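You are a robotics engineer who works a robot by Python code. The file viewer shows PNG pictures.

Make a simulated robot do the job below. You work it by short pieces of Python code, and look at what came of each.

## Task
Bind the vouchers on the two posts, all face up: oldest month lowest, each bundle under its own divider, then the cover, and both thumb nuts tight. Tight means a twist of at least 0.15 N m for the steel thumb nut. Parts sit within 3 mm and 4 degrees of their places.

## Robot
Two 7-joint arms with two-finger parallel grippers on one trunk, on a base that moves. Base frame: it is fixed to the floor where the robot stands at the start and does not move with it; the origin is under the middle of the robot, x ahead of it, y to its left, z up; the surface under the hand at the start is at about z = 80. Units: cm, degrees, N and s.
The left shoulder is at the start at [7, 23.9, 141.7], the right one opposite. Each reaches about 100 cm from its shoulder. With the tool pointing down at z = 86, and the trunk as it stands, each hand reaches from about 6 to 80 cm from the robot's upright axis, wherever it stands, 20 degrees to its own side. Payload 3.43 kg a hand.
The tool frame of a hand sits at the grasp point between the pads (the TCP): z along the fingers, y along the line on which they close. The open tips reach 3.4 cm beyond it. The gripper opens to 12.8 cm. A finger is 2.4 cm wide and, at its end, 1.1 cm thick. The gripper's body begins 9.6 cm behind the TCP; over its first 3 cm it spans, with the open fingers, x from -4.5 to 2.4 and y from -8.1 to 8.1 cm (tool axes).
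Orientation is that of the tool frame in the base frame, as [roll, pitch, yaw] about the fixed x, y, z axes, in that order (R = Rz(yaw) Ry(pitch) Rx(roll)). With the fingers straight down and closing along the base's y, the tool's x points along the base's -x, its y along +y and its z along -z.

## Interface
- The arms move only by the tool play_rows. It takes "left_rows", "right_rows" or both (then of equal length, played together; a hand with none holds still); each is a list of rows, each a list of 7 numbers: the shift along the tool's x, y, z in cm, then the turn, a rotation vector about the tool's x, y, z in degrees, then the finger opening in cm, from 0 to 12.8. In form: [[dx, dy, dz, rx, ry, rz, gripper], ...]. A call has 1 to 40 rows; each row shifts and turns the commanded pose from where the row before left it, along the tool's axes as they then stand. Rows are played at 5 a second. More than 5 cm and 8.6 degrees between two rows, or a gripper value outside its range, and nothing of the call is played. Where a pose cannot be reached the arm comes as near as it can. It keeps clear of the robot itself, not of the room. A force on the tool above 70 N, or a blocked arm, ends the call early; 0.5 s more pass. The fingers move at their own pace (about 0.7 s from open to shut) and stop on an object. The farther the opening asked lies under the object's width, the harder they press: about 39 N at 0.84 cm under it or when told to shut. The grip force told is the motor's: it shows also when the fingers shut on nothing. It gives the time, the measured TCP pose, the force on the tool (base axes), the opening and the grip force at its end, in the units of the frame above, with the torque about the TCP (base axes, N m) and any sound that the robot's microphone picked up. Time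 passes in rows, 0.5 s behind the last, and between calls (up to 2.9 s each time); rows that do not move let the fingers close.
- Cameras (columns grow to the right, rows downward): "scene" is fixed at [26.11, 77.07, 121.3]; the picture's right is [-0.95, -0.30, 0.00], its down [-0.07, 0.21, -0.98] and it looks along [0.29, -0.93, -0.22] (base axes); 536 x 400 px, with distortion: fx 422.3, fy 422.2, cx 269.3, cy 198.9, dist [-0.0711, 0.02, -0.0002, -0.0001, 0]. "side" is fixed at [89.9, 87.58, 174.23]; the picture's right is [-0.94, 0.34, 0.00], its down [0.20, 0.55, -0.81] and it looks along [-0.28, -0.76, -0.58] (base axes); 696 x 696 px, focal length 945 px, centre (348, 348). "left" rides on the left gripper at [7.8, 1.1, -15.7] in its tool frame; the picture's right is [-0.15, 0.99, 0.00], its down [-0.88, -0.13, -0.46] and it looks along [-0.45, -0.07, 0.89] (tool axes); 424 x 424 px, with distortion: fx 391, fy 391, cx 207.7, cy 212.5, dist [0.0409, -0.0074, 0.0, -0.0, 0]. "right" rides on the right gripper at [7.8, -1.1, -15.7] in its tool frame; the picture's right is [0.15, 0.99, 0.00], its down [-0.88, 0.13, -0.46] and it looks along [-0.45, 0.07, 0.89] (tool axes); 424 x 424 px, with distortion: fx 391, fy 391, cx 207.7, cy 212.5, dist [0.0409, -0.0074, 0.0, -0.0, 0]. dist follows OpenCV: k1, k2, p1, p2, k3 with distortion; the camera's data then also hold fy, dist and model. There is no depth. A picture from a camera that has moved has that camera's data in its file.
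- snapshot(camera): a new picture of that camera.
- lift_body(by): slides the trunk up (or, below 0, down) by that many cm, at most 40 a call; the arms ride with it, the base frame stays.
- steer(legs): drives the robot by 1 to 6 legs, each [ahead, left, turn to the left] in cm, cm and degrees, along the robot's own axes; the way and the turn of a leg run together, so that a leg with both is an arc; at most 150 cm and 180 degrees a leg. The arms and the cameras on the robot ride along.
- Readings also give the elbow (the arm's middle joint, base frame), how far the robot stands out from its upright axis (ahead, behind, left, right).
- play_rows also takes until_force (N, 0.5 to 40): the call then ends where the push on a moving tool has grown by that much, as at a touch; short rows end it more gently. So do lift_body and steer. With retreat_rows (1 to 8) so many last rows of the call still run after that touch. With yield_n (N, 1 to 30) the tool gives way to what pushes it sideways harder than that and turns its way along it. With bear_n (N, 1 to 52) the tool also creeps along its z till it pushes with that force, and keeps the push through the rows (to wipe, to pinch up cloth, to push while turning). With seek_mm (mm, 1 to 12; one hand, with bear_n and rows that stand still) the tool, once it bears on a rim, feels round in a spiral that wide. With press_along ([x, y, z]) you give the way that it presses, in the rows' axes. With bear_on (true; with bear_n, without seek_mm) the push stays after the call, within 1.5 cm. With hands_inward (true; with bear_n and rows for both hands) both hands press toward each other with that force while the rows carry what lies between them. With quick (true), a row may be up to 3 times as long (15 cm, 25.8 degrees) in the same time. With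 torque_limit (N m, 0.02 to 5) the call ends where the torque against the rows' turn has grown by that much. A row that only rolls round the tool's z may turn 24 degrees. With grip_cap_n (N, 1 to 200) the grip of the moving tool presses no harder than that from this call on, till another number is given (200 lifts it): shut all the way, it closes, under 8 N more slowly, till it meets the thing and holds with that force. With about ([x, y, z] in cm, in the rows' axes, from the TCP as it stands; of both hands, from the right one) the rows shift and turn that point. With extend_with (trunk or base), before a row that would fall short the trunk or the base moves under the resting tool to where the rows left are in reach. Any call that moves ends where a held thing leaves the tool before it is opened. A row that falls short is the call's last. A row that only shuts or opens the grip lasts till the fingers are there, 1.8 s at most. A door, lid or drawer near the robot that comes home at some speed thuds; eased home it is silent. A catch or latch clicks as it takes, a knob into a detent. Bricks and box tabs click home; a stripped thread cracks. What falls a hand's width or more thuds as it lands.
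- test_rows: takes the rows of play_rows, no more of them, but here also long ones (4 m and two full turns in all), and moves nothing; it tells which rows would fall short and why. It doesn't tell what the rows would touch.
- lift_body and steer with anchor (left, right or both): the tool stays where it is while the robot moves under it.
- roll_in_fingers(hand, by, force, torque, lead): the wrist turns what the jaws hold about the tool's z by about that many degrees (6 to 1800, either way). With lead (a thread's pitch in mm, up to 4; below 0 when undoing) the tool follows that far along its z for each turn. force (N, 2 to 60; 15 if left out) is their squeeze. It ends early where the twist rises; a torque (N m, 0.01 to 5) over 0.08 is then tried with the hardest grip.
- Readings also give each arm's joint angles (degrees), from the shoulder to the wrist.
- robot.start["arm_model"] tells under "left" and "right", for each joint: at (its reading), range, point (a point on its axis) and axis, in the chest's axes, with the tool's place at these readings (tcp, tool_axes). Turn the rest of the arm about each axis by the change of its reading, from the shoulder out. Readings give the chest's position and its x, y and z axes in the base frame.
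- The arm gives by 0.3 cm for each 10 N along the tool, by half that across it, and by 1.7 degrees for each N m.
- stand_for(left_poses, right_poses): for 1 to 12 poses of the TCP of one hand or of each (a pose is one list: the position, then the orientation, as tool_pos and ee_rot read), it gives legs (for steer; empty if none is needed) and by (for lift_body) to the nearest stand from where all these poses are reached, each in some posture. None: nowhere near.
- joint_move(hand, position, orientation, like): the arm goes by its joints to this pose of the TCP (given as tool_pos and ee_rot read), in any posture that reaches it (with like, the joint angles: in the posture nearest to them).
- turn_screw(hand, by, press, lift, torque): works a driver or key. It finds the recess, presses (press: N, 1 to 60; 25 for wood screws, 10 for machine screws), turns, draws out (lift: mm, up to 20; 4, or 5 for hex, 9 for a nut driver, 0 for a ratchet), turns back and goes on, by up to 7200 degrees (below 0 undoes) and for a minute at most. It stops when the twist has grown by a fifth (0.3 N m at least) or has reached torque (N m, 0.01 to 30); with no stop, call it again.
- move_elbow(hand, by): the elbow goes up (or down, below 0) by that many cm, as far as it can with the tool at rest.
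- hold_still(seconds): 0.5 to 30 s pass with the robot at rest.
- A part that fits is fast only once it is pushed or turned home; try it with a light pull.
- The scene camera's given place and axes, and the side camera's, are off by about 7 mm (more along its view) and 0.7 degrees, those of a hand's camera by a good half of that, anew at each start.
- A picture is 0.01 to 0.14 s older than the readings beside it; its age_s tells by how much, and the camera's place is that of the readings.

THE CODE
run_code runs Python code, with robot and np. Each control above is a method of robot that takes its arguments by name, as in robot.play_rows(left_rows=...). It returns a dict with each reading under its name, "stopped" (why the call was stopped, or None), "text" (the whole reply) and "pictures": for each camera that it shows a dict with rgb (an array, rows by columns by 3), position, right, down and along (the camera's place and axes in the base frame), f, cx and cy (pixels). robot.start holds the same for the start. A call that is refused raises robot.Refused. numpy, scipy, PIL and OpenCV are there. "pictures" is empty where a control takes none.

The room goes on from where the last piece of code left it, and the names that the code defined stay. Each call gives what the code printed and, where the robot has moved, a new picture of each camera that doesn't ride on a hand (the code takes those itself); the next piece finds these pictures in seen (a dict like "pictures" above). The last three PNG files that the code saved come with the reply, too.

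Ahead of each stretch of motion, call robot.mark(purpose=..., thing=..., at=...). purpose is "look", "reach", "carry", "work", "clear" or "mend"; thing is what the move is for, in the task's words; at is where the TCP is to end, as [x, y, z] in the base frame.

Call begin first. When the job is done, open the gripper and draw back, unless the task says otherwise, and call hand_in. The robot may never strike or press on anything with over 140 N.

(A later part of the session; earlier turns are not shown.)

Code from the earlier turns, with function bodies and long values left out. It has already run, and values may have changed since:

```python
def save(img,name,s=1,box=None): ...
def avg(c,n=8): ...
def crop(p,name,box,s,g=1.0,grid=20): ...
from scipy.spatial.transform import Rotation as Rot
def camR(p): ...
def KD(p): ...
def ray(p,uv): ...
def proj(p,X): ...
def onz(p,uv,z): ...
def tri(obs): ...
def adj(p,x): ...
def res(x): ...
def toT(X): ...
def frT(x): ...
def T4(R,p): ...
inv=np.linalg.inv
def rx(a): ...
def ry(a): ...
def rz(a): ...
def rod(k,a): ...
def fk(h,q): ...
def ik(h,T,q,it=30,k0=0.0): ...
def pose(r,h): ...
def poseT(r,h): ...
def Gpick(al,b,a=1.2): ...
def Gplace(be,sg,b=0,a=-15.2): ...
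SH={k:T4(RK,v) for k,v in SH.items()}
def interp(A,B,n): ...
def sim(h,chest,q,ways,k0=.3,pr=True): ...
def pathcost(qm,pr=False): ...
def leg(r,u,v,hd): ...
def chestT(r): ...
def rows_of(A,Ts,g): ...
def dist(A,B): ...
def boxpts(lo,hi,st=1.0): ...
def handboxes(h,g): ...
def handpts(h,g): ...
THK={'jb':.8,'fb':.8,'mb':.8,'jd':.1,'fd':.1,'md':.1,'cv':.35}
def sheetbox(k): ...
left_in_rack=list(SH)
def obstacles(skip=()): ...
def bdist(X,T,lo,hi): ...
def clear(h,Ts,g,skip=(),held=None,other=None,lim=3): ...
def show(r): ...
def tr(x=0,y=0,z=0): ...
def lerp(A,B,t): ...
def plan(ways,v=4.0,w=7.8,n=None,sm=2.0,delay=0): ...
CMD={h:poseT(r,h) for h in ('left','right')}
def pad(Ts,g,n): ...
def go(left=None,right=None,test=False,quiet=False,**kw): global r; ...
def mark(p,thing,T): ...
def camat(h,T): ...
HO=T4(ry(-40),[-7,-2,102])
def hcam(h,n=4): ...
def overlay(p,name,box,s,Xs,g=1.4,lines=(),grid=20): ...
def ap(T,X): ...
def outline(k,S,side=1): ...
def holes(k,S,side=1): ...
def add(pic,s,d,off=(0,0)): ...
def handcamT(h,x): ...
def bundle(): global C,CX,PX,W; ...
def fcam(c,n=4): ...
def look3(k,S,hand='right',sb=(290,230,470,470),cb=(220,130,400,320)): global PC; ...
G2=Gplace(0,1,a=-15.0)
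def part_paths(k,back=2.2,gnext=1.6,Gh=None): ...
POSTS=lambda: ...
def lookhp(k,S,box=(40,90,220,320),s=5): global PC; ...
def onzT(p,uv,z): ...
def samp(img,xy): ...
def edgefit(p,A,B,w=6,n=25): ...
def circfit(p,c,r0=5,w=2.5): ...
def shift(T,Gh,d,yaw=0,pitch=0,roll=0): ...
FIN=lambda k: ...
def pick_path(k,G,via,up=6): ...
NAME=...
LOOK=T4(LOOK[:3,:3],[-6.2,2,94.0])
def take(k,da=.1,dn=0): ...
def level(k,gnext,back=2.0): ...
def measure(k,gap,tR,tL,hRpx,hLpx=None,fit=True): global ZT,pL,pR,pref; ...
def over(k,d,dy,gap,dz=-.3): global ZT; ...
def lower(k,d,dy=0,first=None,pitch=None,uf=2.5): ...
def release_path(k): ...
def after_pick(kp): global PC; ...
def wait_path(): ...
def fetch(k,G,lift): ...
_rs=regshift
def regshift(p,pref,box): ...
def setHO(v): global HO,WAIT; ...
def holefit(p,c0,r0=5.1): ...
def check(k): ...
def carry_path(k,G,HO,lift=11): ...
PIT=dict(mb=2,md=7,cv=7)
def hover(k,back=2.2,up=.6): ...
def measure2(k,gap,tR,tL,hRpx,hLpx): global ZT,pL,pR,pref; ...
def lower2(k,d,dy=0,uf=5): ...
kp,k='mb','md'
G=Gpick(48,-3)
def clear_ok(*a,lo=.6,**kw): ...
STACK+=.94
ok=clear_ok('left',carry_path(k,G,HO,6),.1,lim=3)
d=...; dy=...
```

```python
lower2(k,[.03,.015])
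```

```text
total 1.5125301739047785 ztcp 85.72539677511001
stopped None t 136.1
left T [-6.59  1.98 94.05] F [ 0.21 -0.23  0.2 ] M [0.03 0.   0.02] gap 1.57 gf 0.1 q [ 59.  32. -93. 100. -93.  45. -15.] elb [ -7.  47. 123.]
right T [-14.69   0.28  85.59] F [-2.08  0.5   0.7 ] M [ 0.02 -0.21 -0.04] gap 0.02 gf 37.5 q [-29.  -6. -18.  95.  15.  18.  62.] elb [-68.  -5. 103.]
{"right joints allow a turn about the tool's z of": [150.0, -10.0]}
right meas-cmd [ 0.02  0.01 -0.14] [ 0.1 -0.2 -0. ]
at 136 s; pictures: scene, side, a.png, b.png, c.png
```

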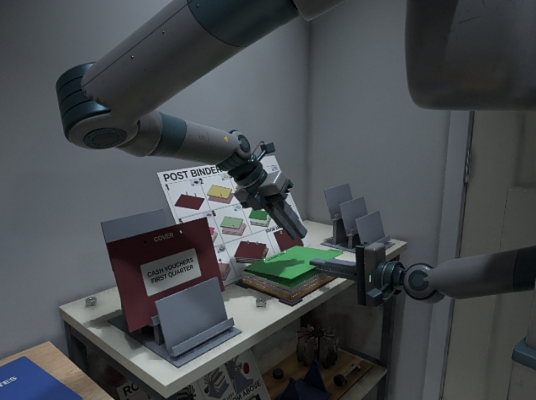

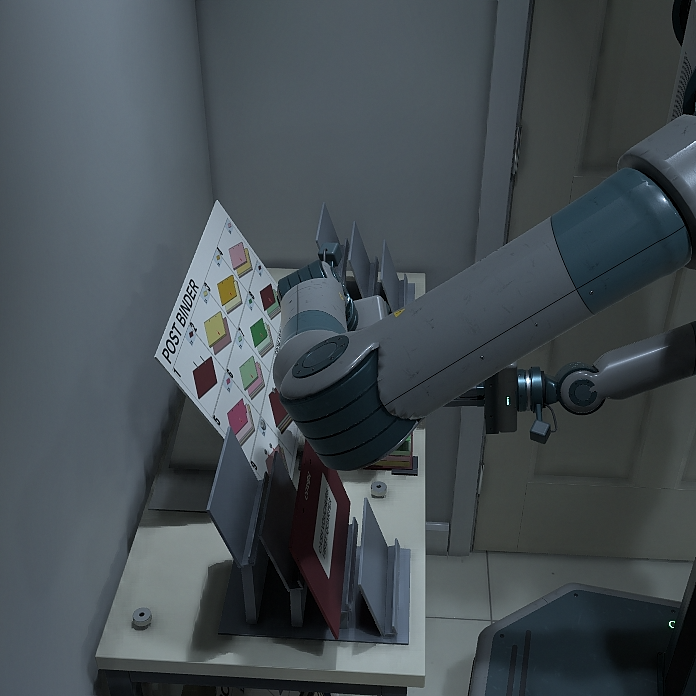

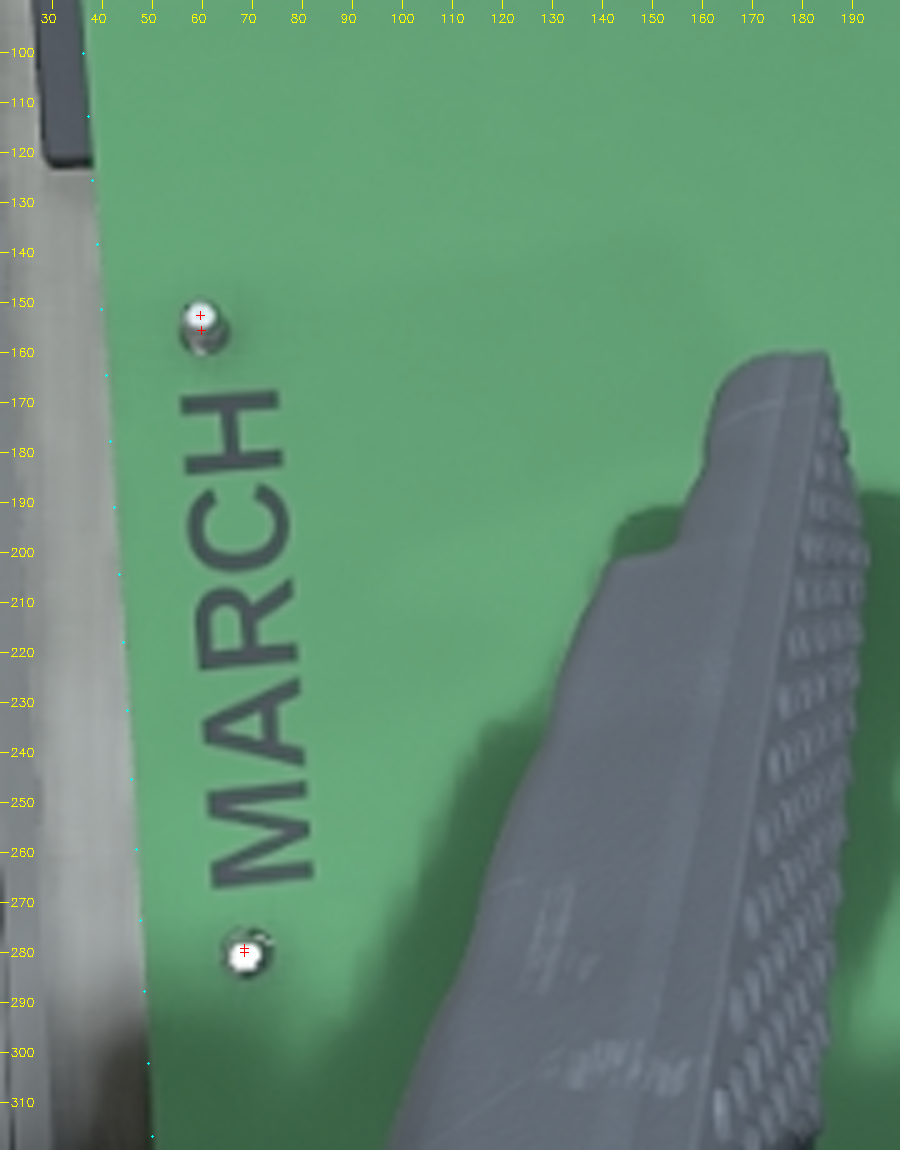

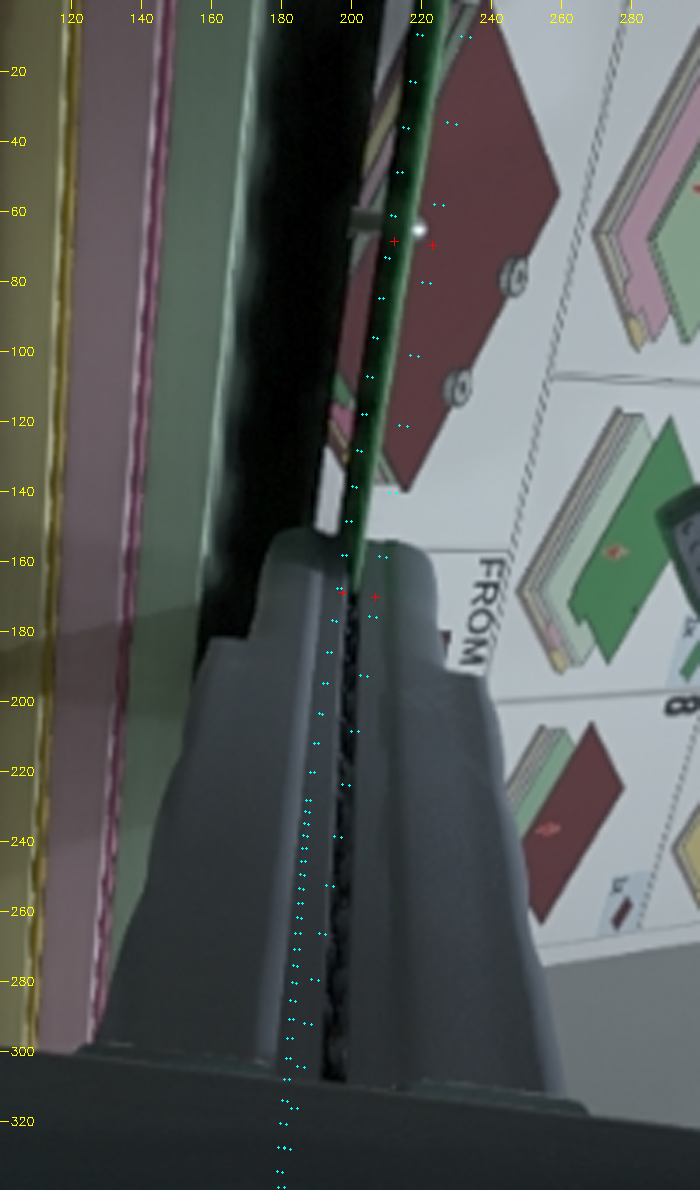

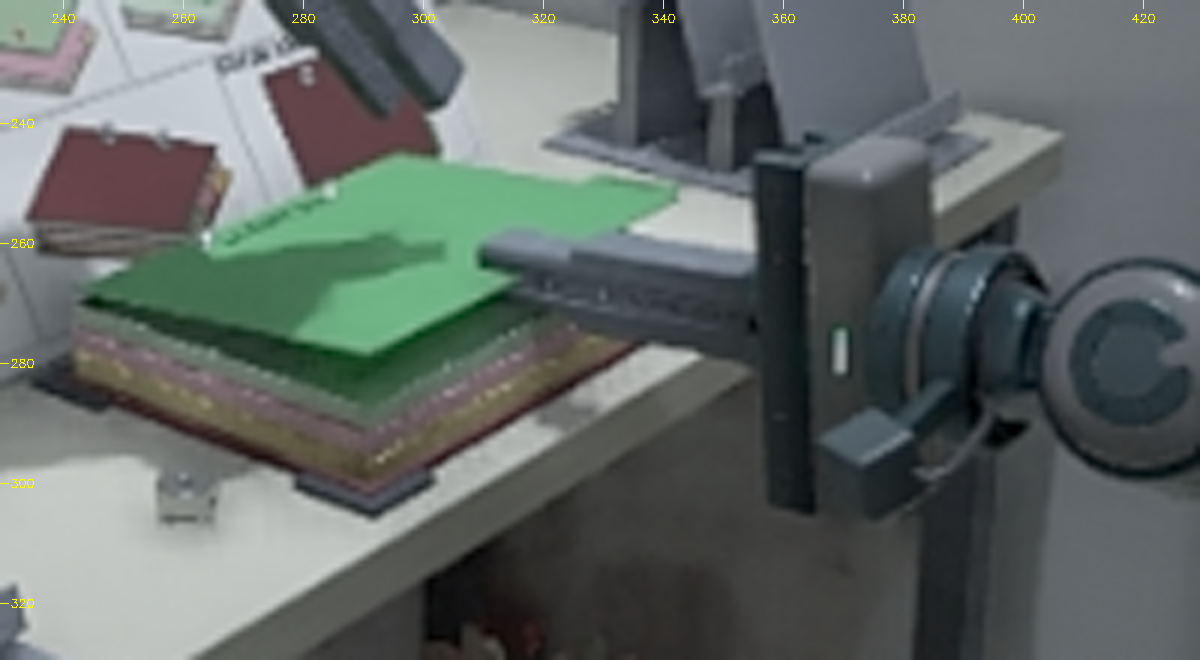

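```python
A=CMD['right']
go(right=([shift(A,G2,[-.1,.01,0]),shift(A,G2,[-.15,.02,-.05])],0))
lookhp(k,CMD['right']@inv(G2),box=(20,90,200,320))
```

```text
stopped None t 136.8
left T [-6.56  1.97 94.03] F [ 0.07 -0.41 -1.4 ] M [ 0.   -0.01  0.02] gap 1.57 gf 0.1 q [ 59.  32. -93. 100. -93.  45. -15.] elb [ -7.  47. 123.]
right T [-14.83   0.33  85.64] F [-0.46  0.78  0.  ] M [0.02 0.06 0.01] gap 0.02 gf 37.8 q [-30.  -6. -18.  95.  15.  17.  62.] elb [-68.  -5. 103.]
{"right joints allow a turn about the tool's z of": [150.0, -10.0]}
right meas-cmd [ 0.04  0.04 -0.04] [0.1 0.2 0.1]
at 137 s; pictures: scene, side, a.png, b.png
```

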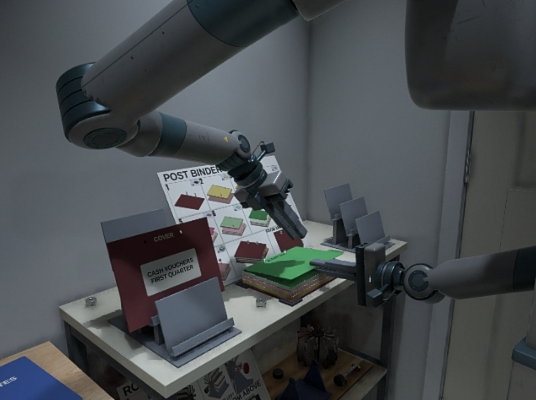

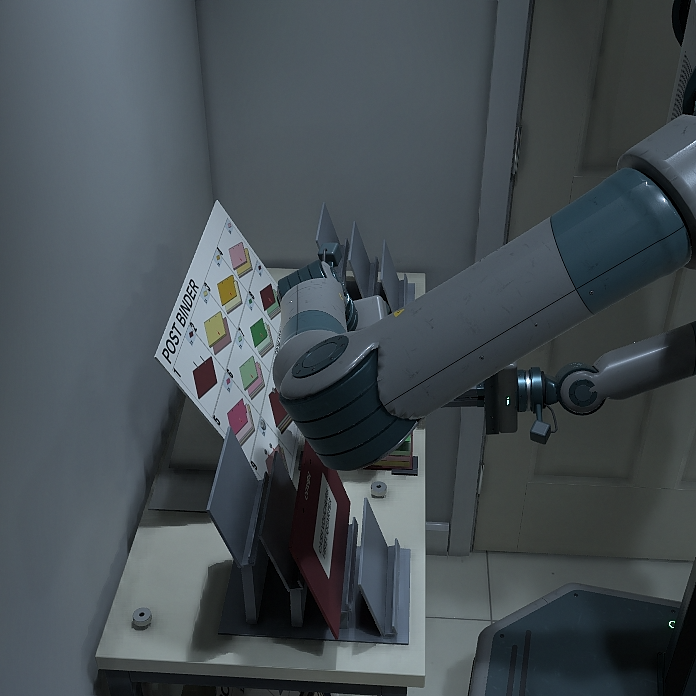

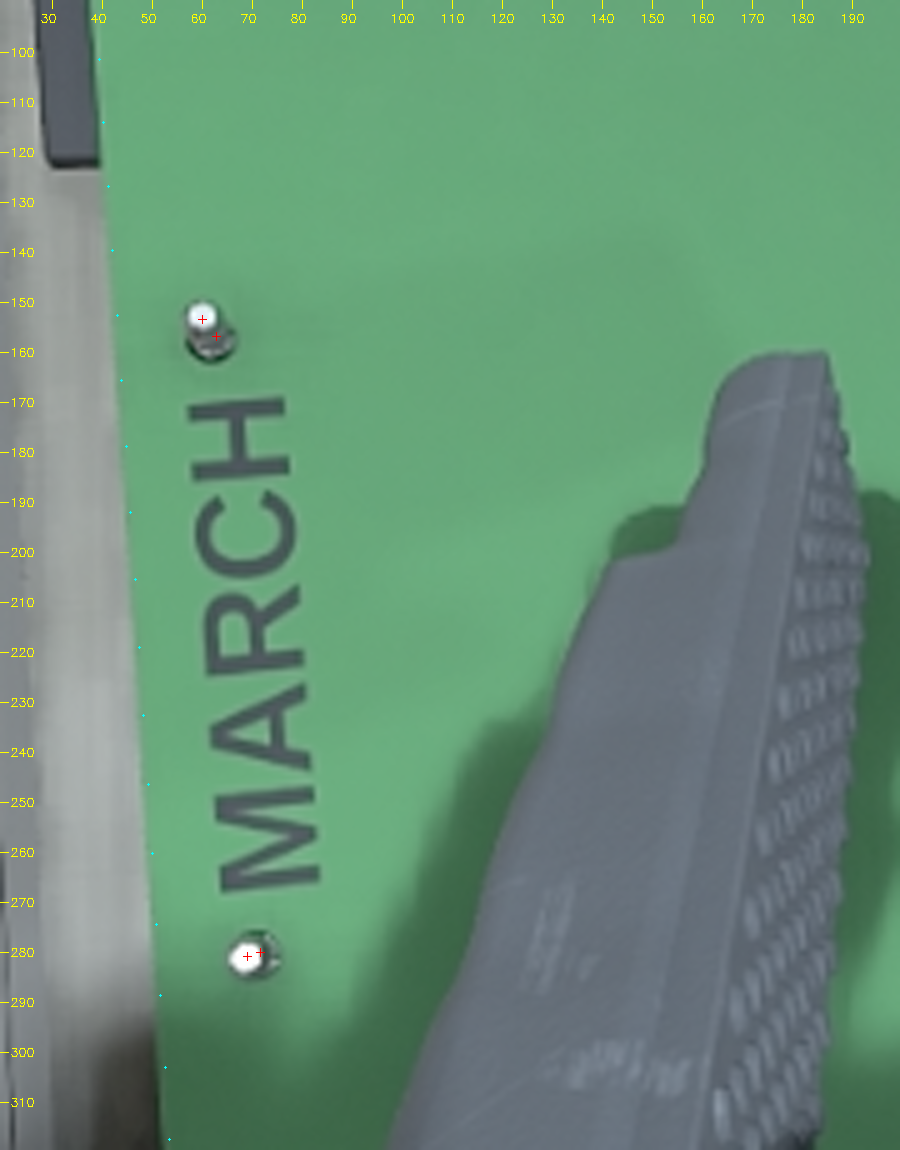

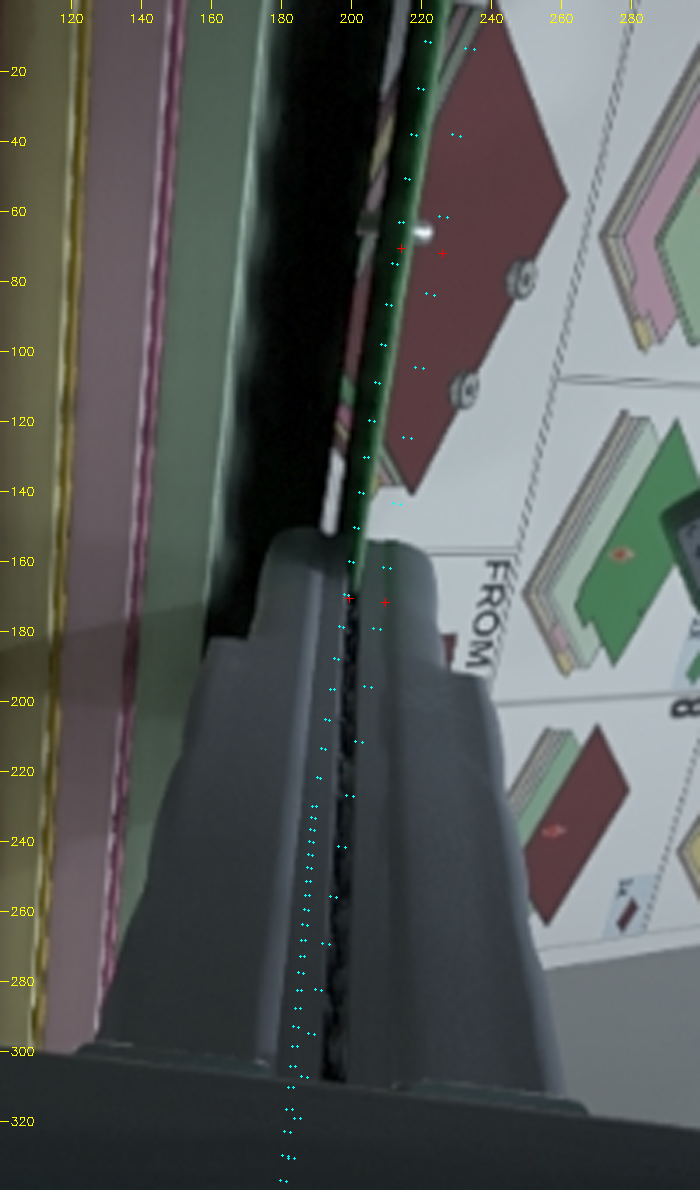

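```python
kp,k='md','cv';G=Gpick(55,6,a=1.5)
pl=pick_path(k,G,[(.5,[-5,11,104.5]),(.9,[-1,30,107])],up=6.5);pr_,go_=release_path(kp)
if clear_ok('left',pl,2.2,lim=3.5):
    mark('reach',NAME[k],pl[-1])
    go(left=([CMD['left']]+pl,[1.6]+[2.2]*len(pl)),right=(pr_,go_));after_pick(kp)
```

```text
left clearance {('tip', 'cv'): (0.9, 13), ('tip', 'backmd'): (2.1, 16), ('fin', 'backmd'): (1.4, 16), ('fin', 'cv'): (0.9, 15), ('tip', 'backcv'): (1.6, 16)}
stopped None t 141.1
left T [-1.32 40.05 99.53] F [ 0.5  1.1 -0.4] M [ 0.02 -0.   -0.02] gap 2.21 gf 0.1 q [ 59.  70. -86.  95. -60.  63. -66.] elb [-21.  69. 133.]
right T [-18.26   0.22  85.65] F [ 0.1   0.26 -0.4 ] M [0.   0.   0.01] gap 1.26 gf 0.1 q [-33.  -4. -19.  97.  15.  20.  62.] elb [-71.  -6. 104.]
{"left joints allow a turn about the tool's z of": [110.0, -260.0], "right joints allow a turn about the tool's z of": [150.0, -10.0]}
left meas-cmd [-0.53  0.17 -0.08] [-0.24  0.43  0.18]
right meas-cmd [ 0.21 -0.07 -0.03] [-0.1  0.2 -0. ]
at 141 s; pictures: scene, side, a.png, b.png, c.png
```

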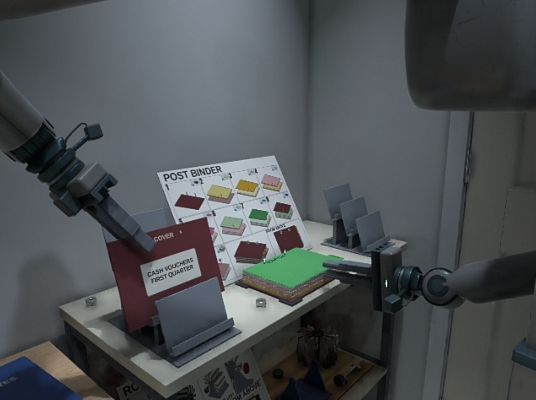

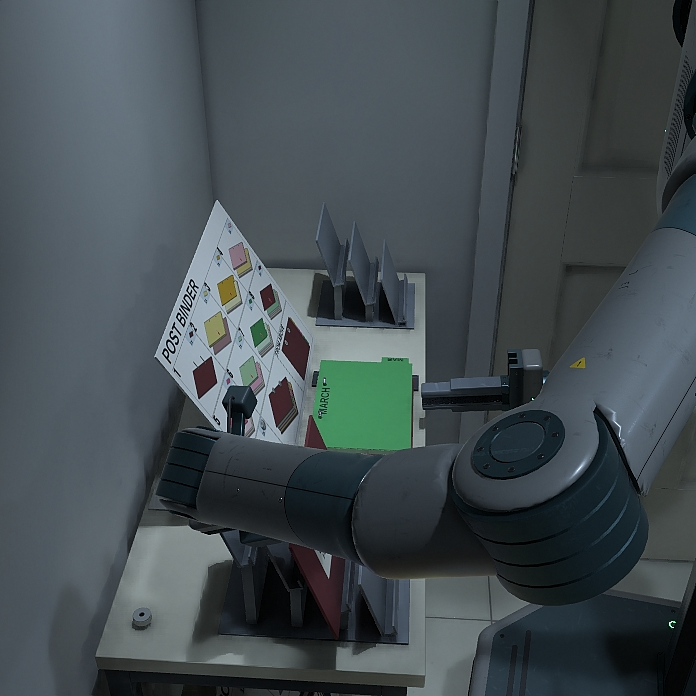

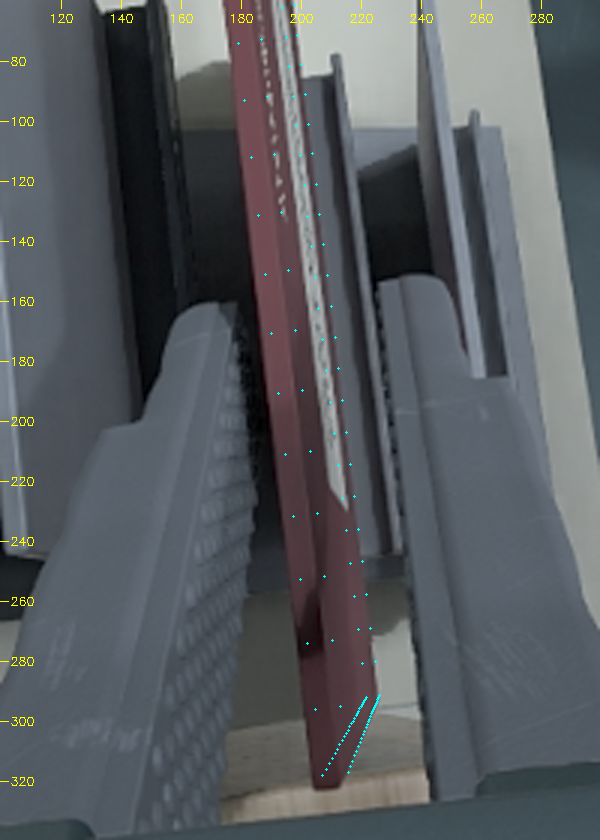

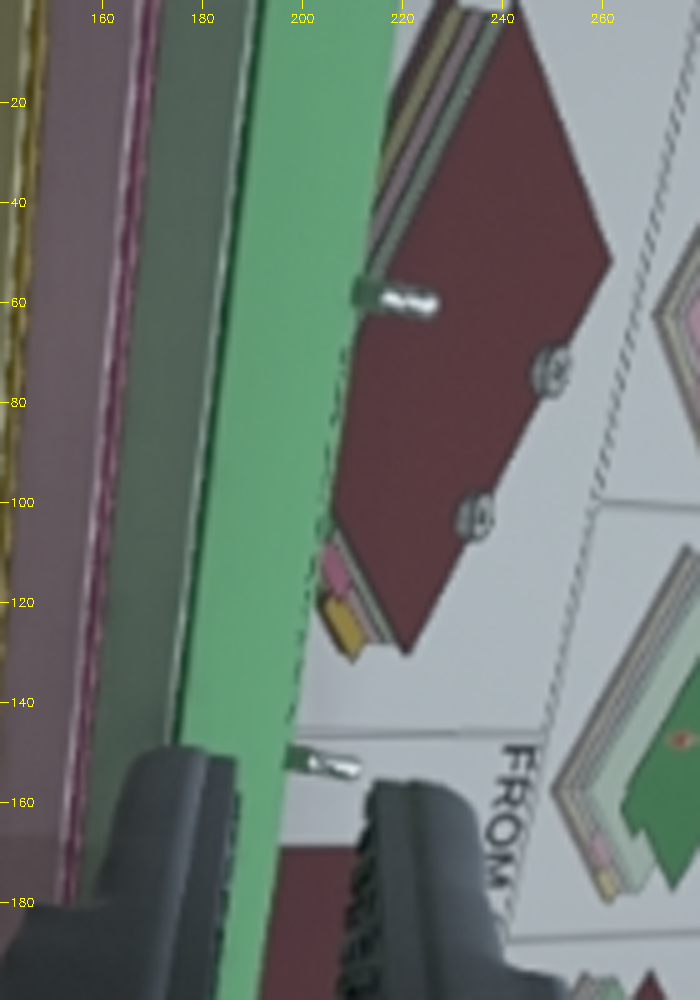

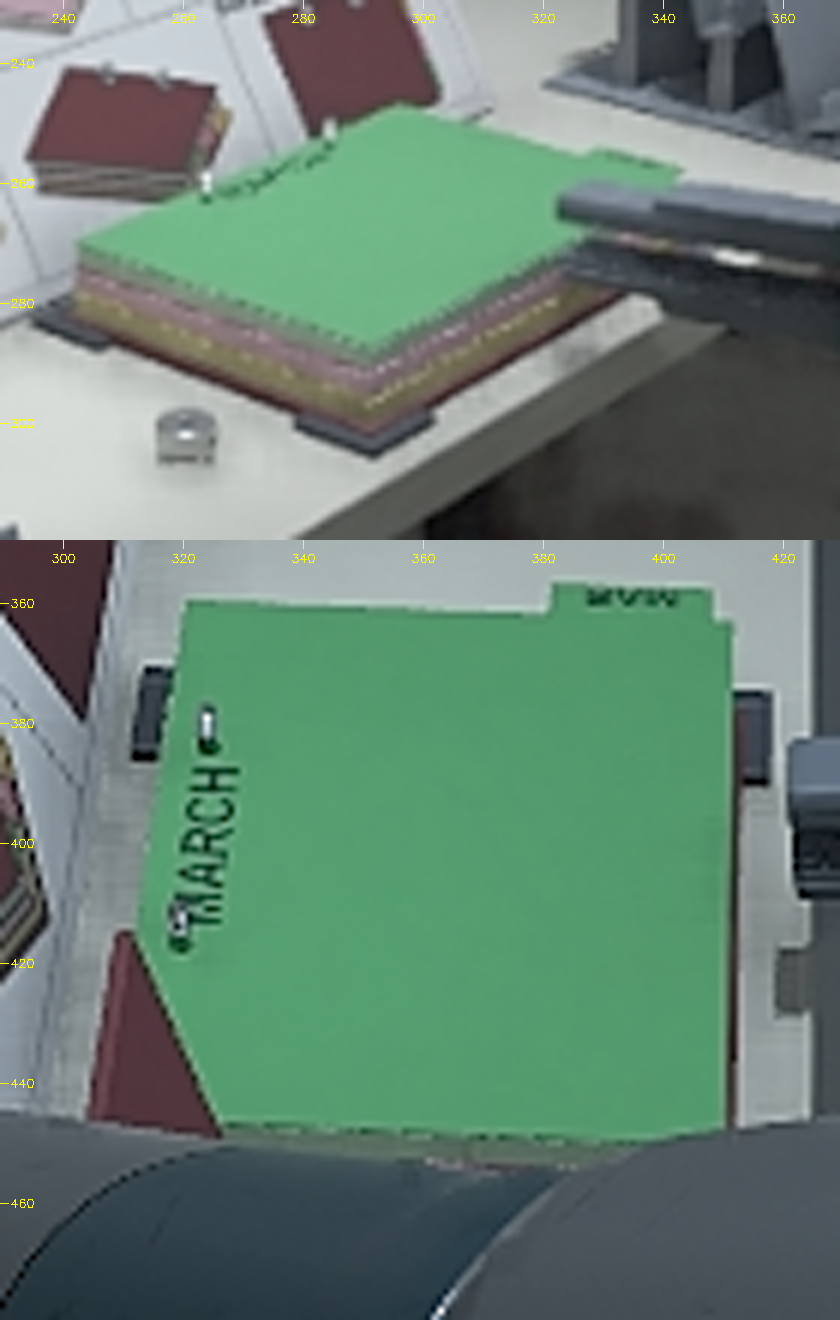

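```python
STACK+=.1
T=CMD['left'];CMD['left']=T4(Rot.from_rotvec([-.1,.45,.05],degrees=True).as_matrix()@T[:3,:3],T[:3,3]+[-.35,.1,0])
_cp3=carry_path
def carry_path(k,G,HO,lift=11):
    S=SH[k]
    return plan([CMD['left'],S@tr(4.4,0,.3)@G,S@tr(8,-8,.6)@G,S@tr(7.5,-23,1)@G,HO@G],v=[2,3.6,4,3.6])
left_in_rack.remove(k);ok=clear_ok('left',carry_path(k,G,HO,6),.3,lim=3.5);left_in_rack.append(k)
if ok: fetch(k,G,6)
```

```text
left clearance {('tip', 'backmd'): (3.4, 1), ('tip', 'backcv'): (2.0, 0), ('fin', 'backmd'): (2.7, 0)}
left clearance {('sheet', 'backfd'): (3.0, 0), ('sheet', 'lipmd'): (2.9, 0), ('sheet', 'backcv'): (0.4, 0), ('sheet', 'lipcv'): (2.7, 0), ('sheet', 'otip1'): (2.7, 11), ('sheet', 'otip0'): (2.7, 11)}
stopped None t 141.7
left T [-1.28 40.07 99.49] F [-0.39  0.38  0.3 ] M [0.08 0.   0.  ] gap 0.38 gf 38.9 q [ 59.  70. -86.  95. -60.  63. -66.] elb [-21.  69. 133.]
right T [-18.26   0.22  85.65] F [-0.32  0.73  0.1 ] M [0.01 0.   0.01] gap 1.26 gf 0.0 q [-33.  -4. -19.  97.  15.  20.  62.] elb [-71.  -6. 104.]
{'left_mean force': [-0.12, 0.2, 0.14], 'right_mean force': [-0.02, 0.27, -0.2], "left joints allow a turn about the tool's z of": [110.0, -260.0]}
left meas-cmd [-0.15  0.09 -0.12] [-0.04  0.    0.23]
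stopped None t 145.3
left T [ -5.98   4.09 102.88] F [-0.84  0.17 -0.8 ] M [ 0.09 -0.09  0.01] gap 0.38 gf 39.0 q [ 62.  31. -87.  88. -54.  66. -26.] elb [ -7.  47. 124.]
right T [-22.07  -1.91  89.42] F [ 0.45 -0.02 -0.2 ] M [-0.01 -0.   -0.01] gap 2.71 gf 0.0 q [-17.   1. -27.  61.   8.  87.  73.] elb [-60. -11. 100.]
{"left joints allow a turn about the tool's z of": [150.0, -240.0], "right joints allow a turn about the tool's z of": [120.0, -70.0]}
left meas-cmd [-0.13  0.09 -0.08] [-0.15 -0.08  0.19]
right meas-cmd [0.02 0.09 0.08] [ 0.1 -0.  -0.1]
at 145 s; pictures: scene, side, a.png, b.png, c.png
```

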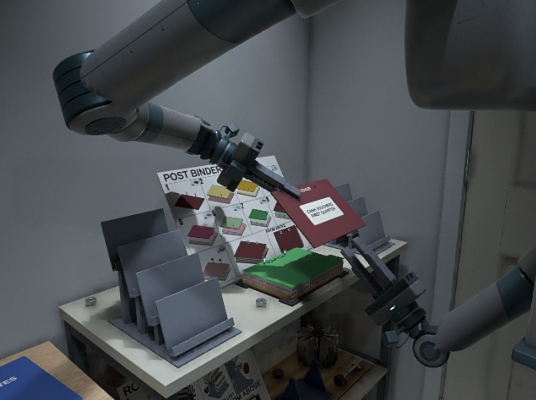

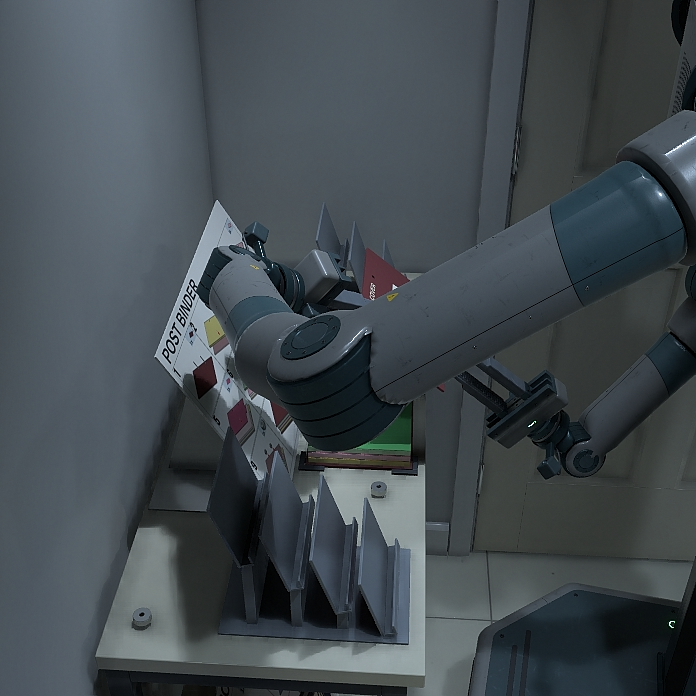

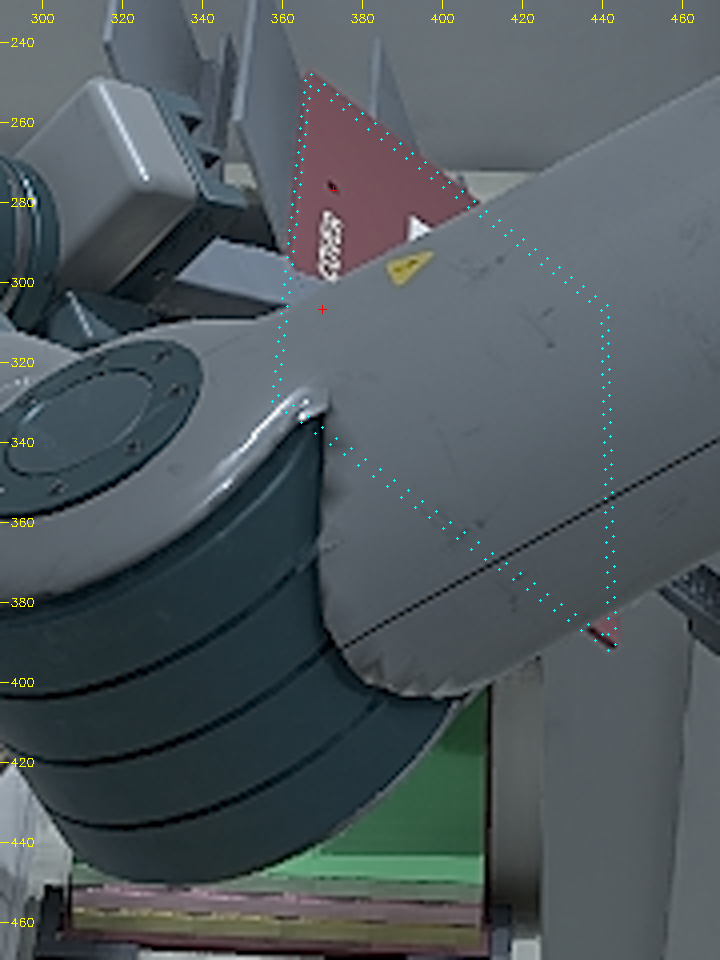

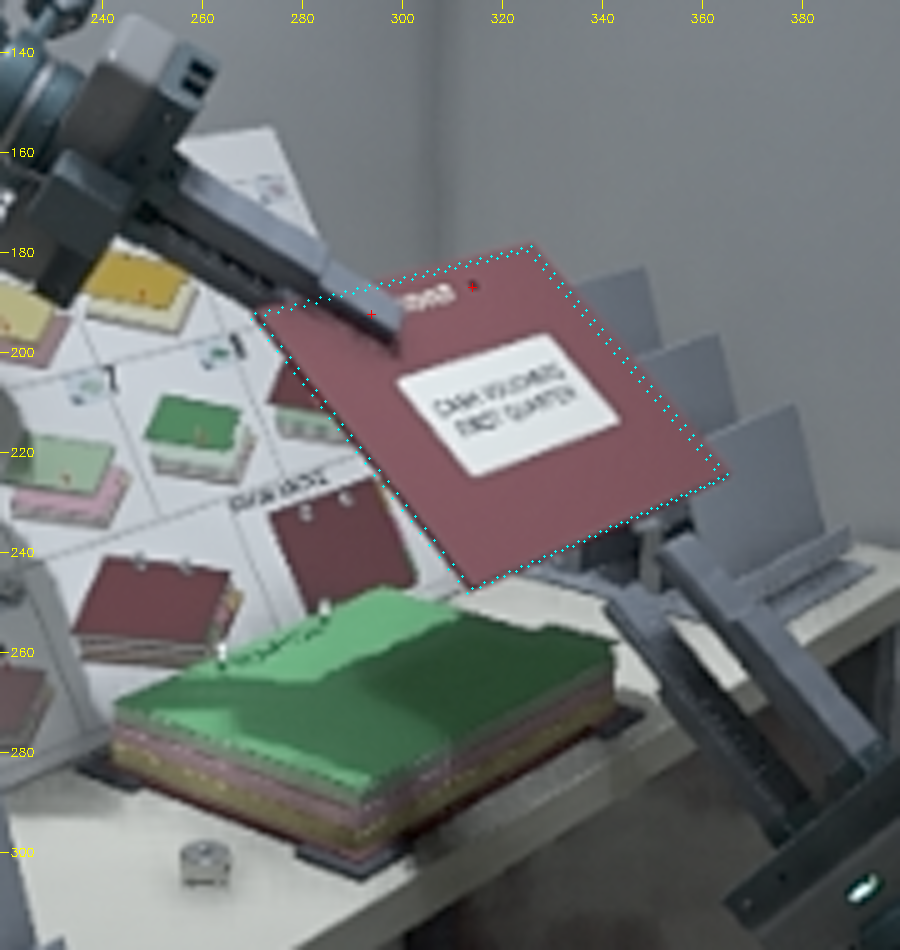

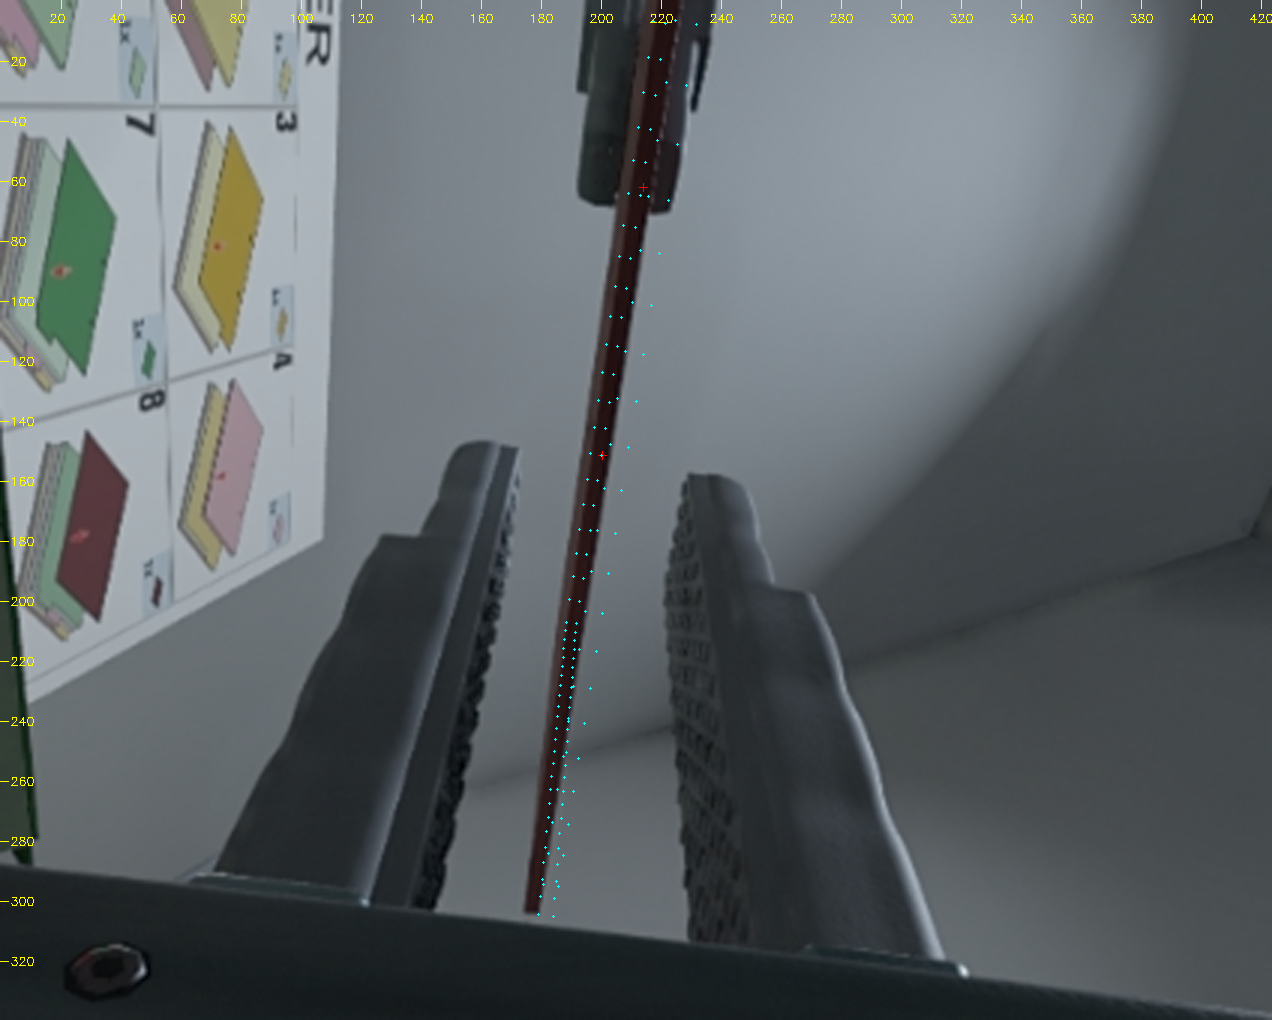

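```python
THK['cv']=.4;LOOK=T4(LOOK[:3,:3],[-6.9,2,94.0]);PIT['cv']=6
if take(k,0,-.25): level(k,1.6,back=2.3)
crop(PC['right'],'c.png',(150,30,240,80),12,1.3,10);
```

```text
stopped None t 147.0
left T [ -6.01   4.11 102.86] F [ 1.83 -0.17 -4.  ] M [ 0.15 -0.33  0.1 ] gap 0.38 gf 39.1 q [ 62.  31. -87.  88. -54.  65. -25.] elb [ -6.  47. 124.]
right T [-18.23  -1.99  92.14] F [-1.49  0.65  2.6 ] M [ 0.09 -0.28  0.05] gap 0.34 gf 38.7 q [-16.   1. -27.  67.   9.  80.  73.] elb [-60. -11. 100.]
{"right joints allow a turn about the tool's z of": [120.0, -70.0]}
right meas-cmd [ 0.1   0.01 -0.03] [ 0.1 -0.2 -0.1]
left clearance {}
right clearance {('sheet', 'otip0'): (1.5, 0), ('sheet', 'otip1'): (1.1, 1), ('sheet', 'ofin0'): (1.5, 0), ('sheet', 'ofin1'): (1.0, 0), ('sheet', 'posts'): (1.0, 13)}
stopped None t 150.8
left T [-6.84  1.9  94.02] F [-0.86 -0.27 -0.1 ] M [0.01 0.04 0.02] gap 1.59 gf 0.0 q [ 62.  31. -99. 101. -92.  41. -14.] elb [ -6.  47. 124.]
right T [-17.08   0.44  87.82] F [-0.12  0.27  0.4 ] M [-0.01  0.1  -0.01] gap 0.33 gf 38.9 q [-34.  -6. -19. 101.  17.  15.  59.] elb [-71.  -5. 105.]
{"left joints allow a turn about the tool's z of": [150.0, -180.0], "right joints allow a turn about the tool's z of": [160.0, 0.0]}
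left meas-cmd [ 0.06 -0.1   0.02] [-0.13 -0.06  0.01]
right meas-cmd [ 0.01 -0.01 -0.02] [ 0.1  0.4 -0.1]
at 151 s; pictures: scene, side, a.png, b.png, c.png
```

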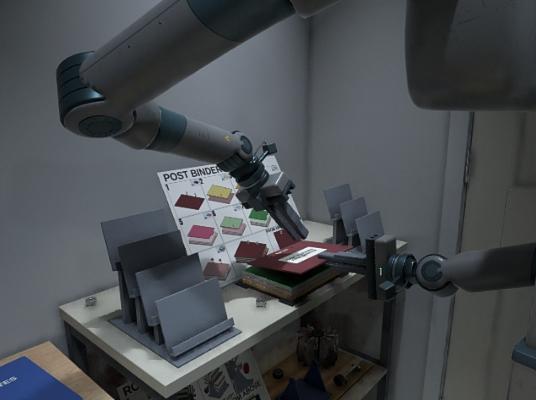

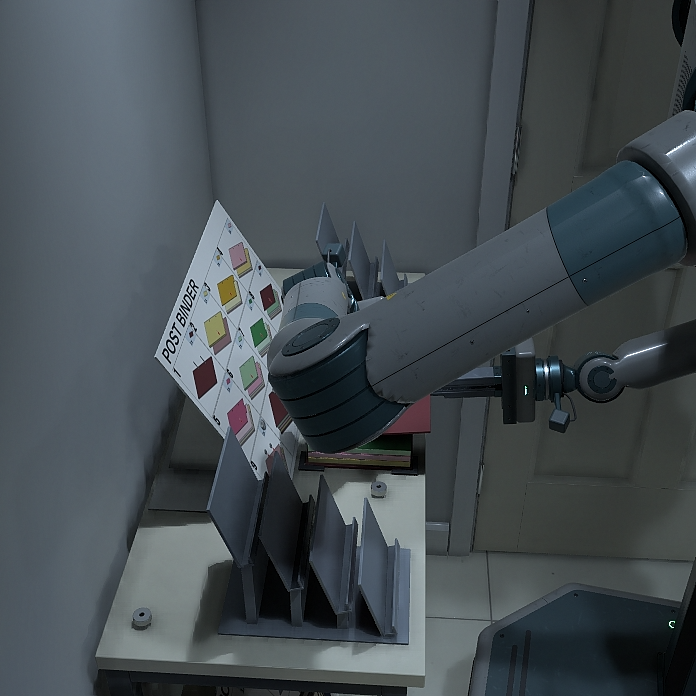

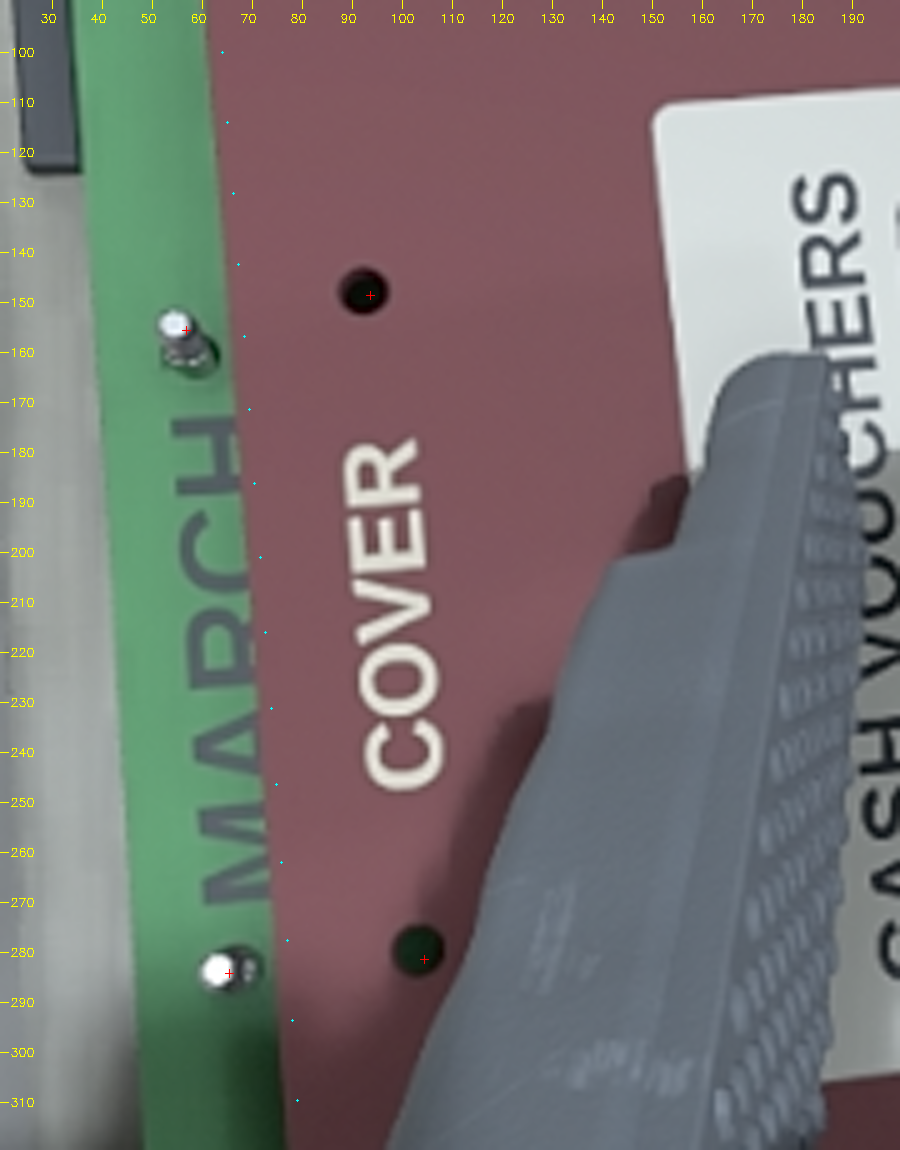

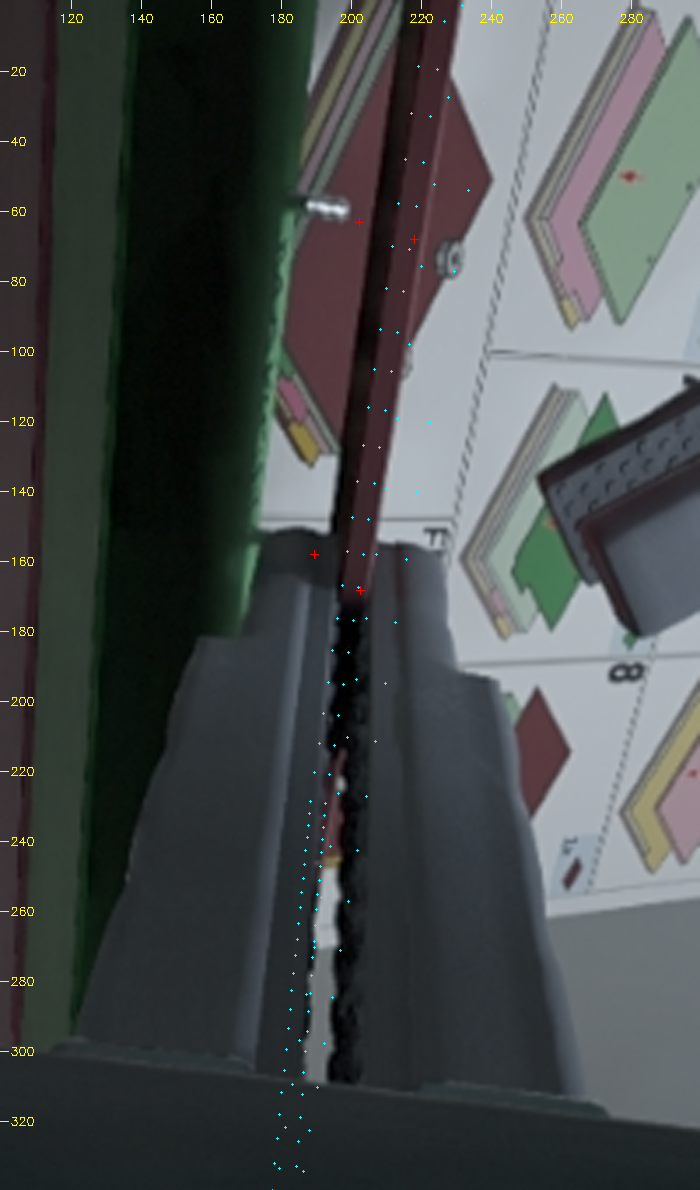

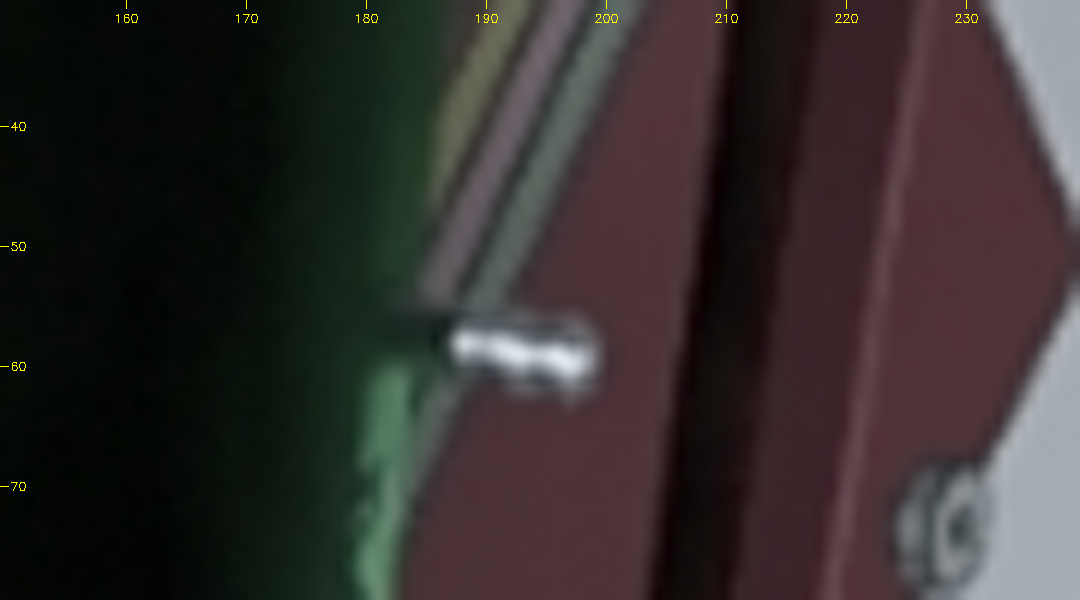

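```python
def regshift(p,pref,box):return _rs(p,pref,(0,30,22,300))
d,dy=measure2(k,.77,(54.5,154.2),(63,283.7),(92.3,147.7),(103,279.7))
if abs(dy)<.4:dy=0
if abs(d[0]-2.3)<.4 and abs(d[1])<.7 and abs(dy)<1.5: d,dy=over(k,d,dy,.77,dz=-.35)
```

```text
tips [ 54.43 154.4 ] 2.5002195847911506 [ 63.12 283.53] 2.840453384833362
[ 0.26 -3.76 85.02] [ 0.26  4.28 85.02]
[103.11 279.61] 5.411971603959299 [ 2.34 -0.06]
[ 92.29 147.78] 4.917628758678544 [ 2.33 -0.05]
move [ 2.34 -0.06] -0.028718842723943375
stopped None t 152.1
left T [-6.86  1.9  94.02] F [-0.25  0.33  0.3 ] M [-0.01 -0.02 -0.02] gap 1.59 gf 0.1 q [ 62.  31. -99. 101. -92.  41. -14.] elb [ -6.  47. 124.]
right T [-14.6    0.41  87.41] F [-0.44  0.24  0.2 ] M [-0.04  0.08 -0.02] gap 0.33 gf 39.2 q [-31.  -7. -18.  99.  18.  14.  59.] elb [-69.  -5. 104.]
{"right joints allow a turn about the tool's z of": [160.0, 0.0]}
right meas-cmd [ 0.15  0.02 -0.08] [0.1 0.4 0. ]
[ 60.38 283.55] [ 60.41 285.31] 5.73 [-0.  -0.1]
[ 51.46 150.14] [ 51.58 152.12] 5.34 [-0.   -0.12]
reg [-0.9  -0.12] 0.8524963746865135 move [-0.   -0.11] 0.017377874051005444
at 152 s; pictures: scene, side, a.png, b.png, c.png
```

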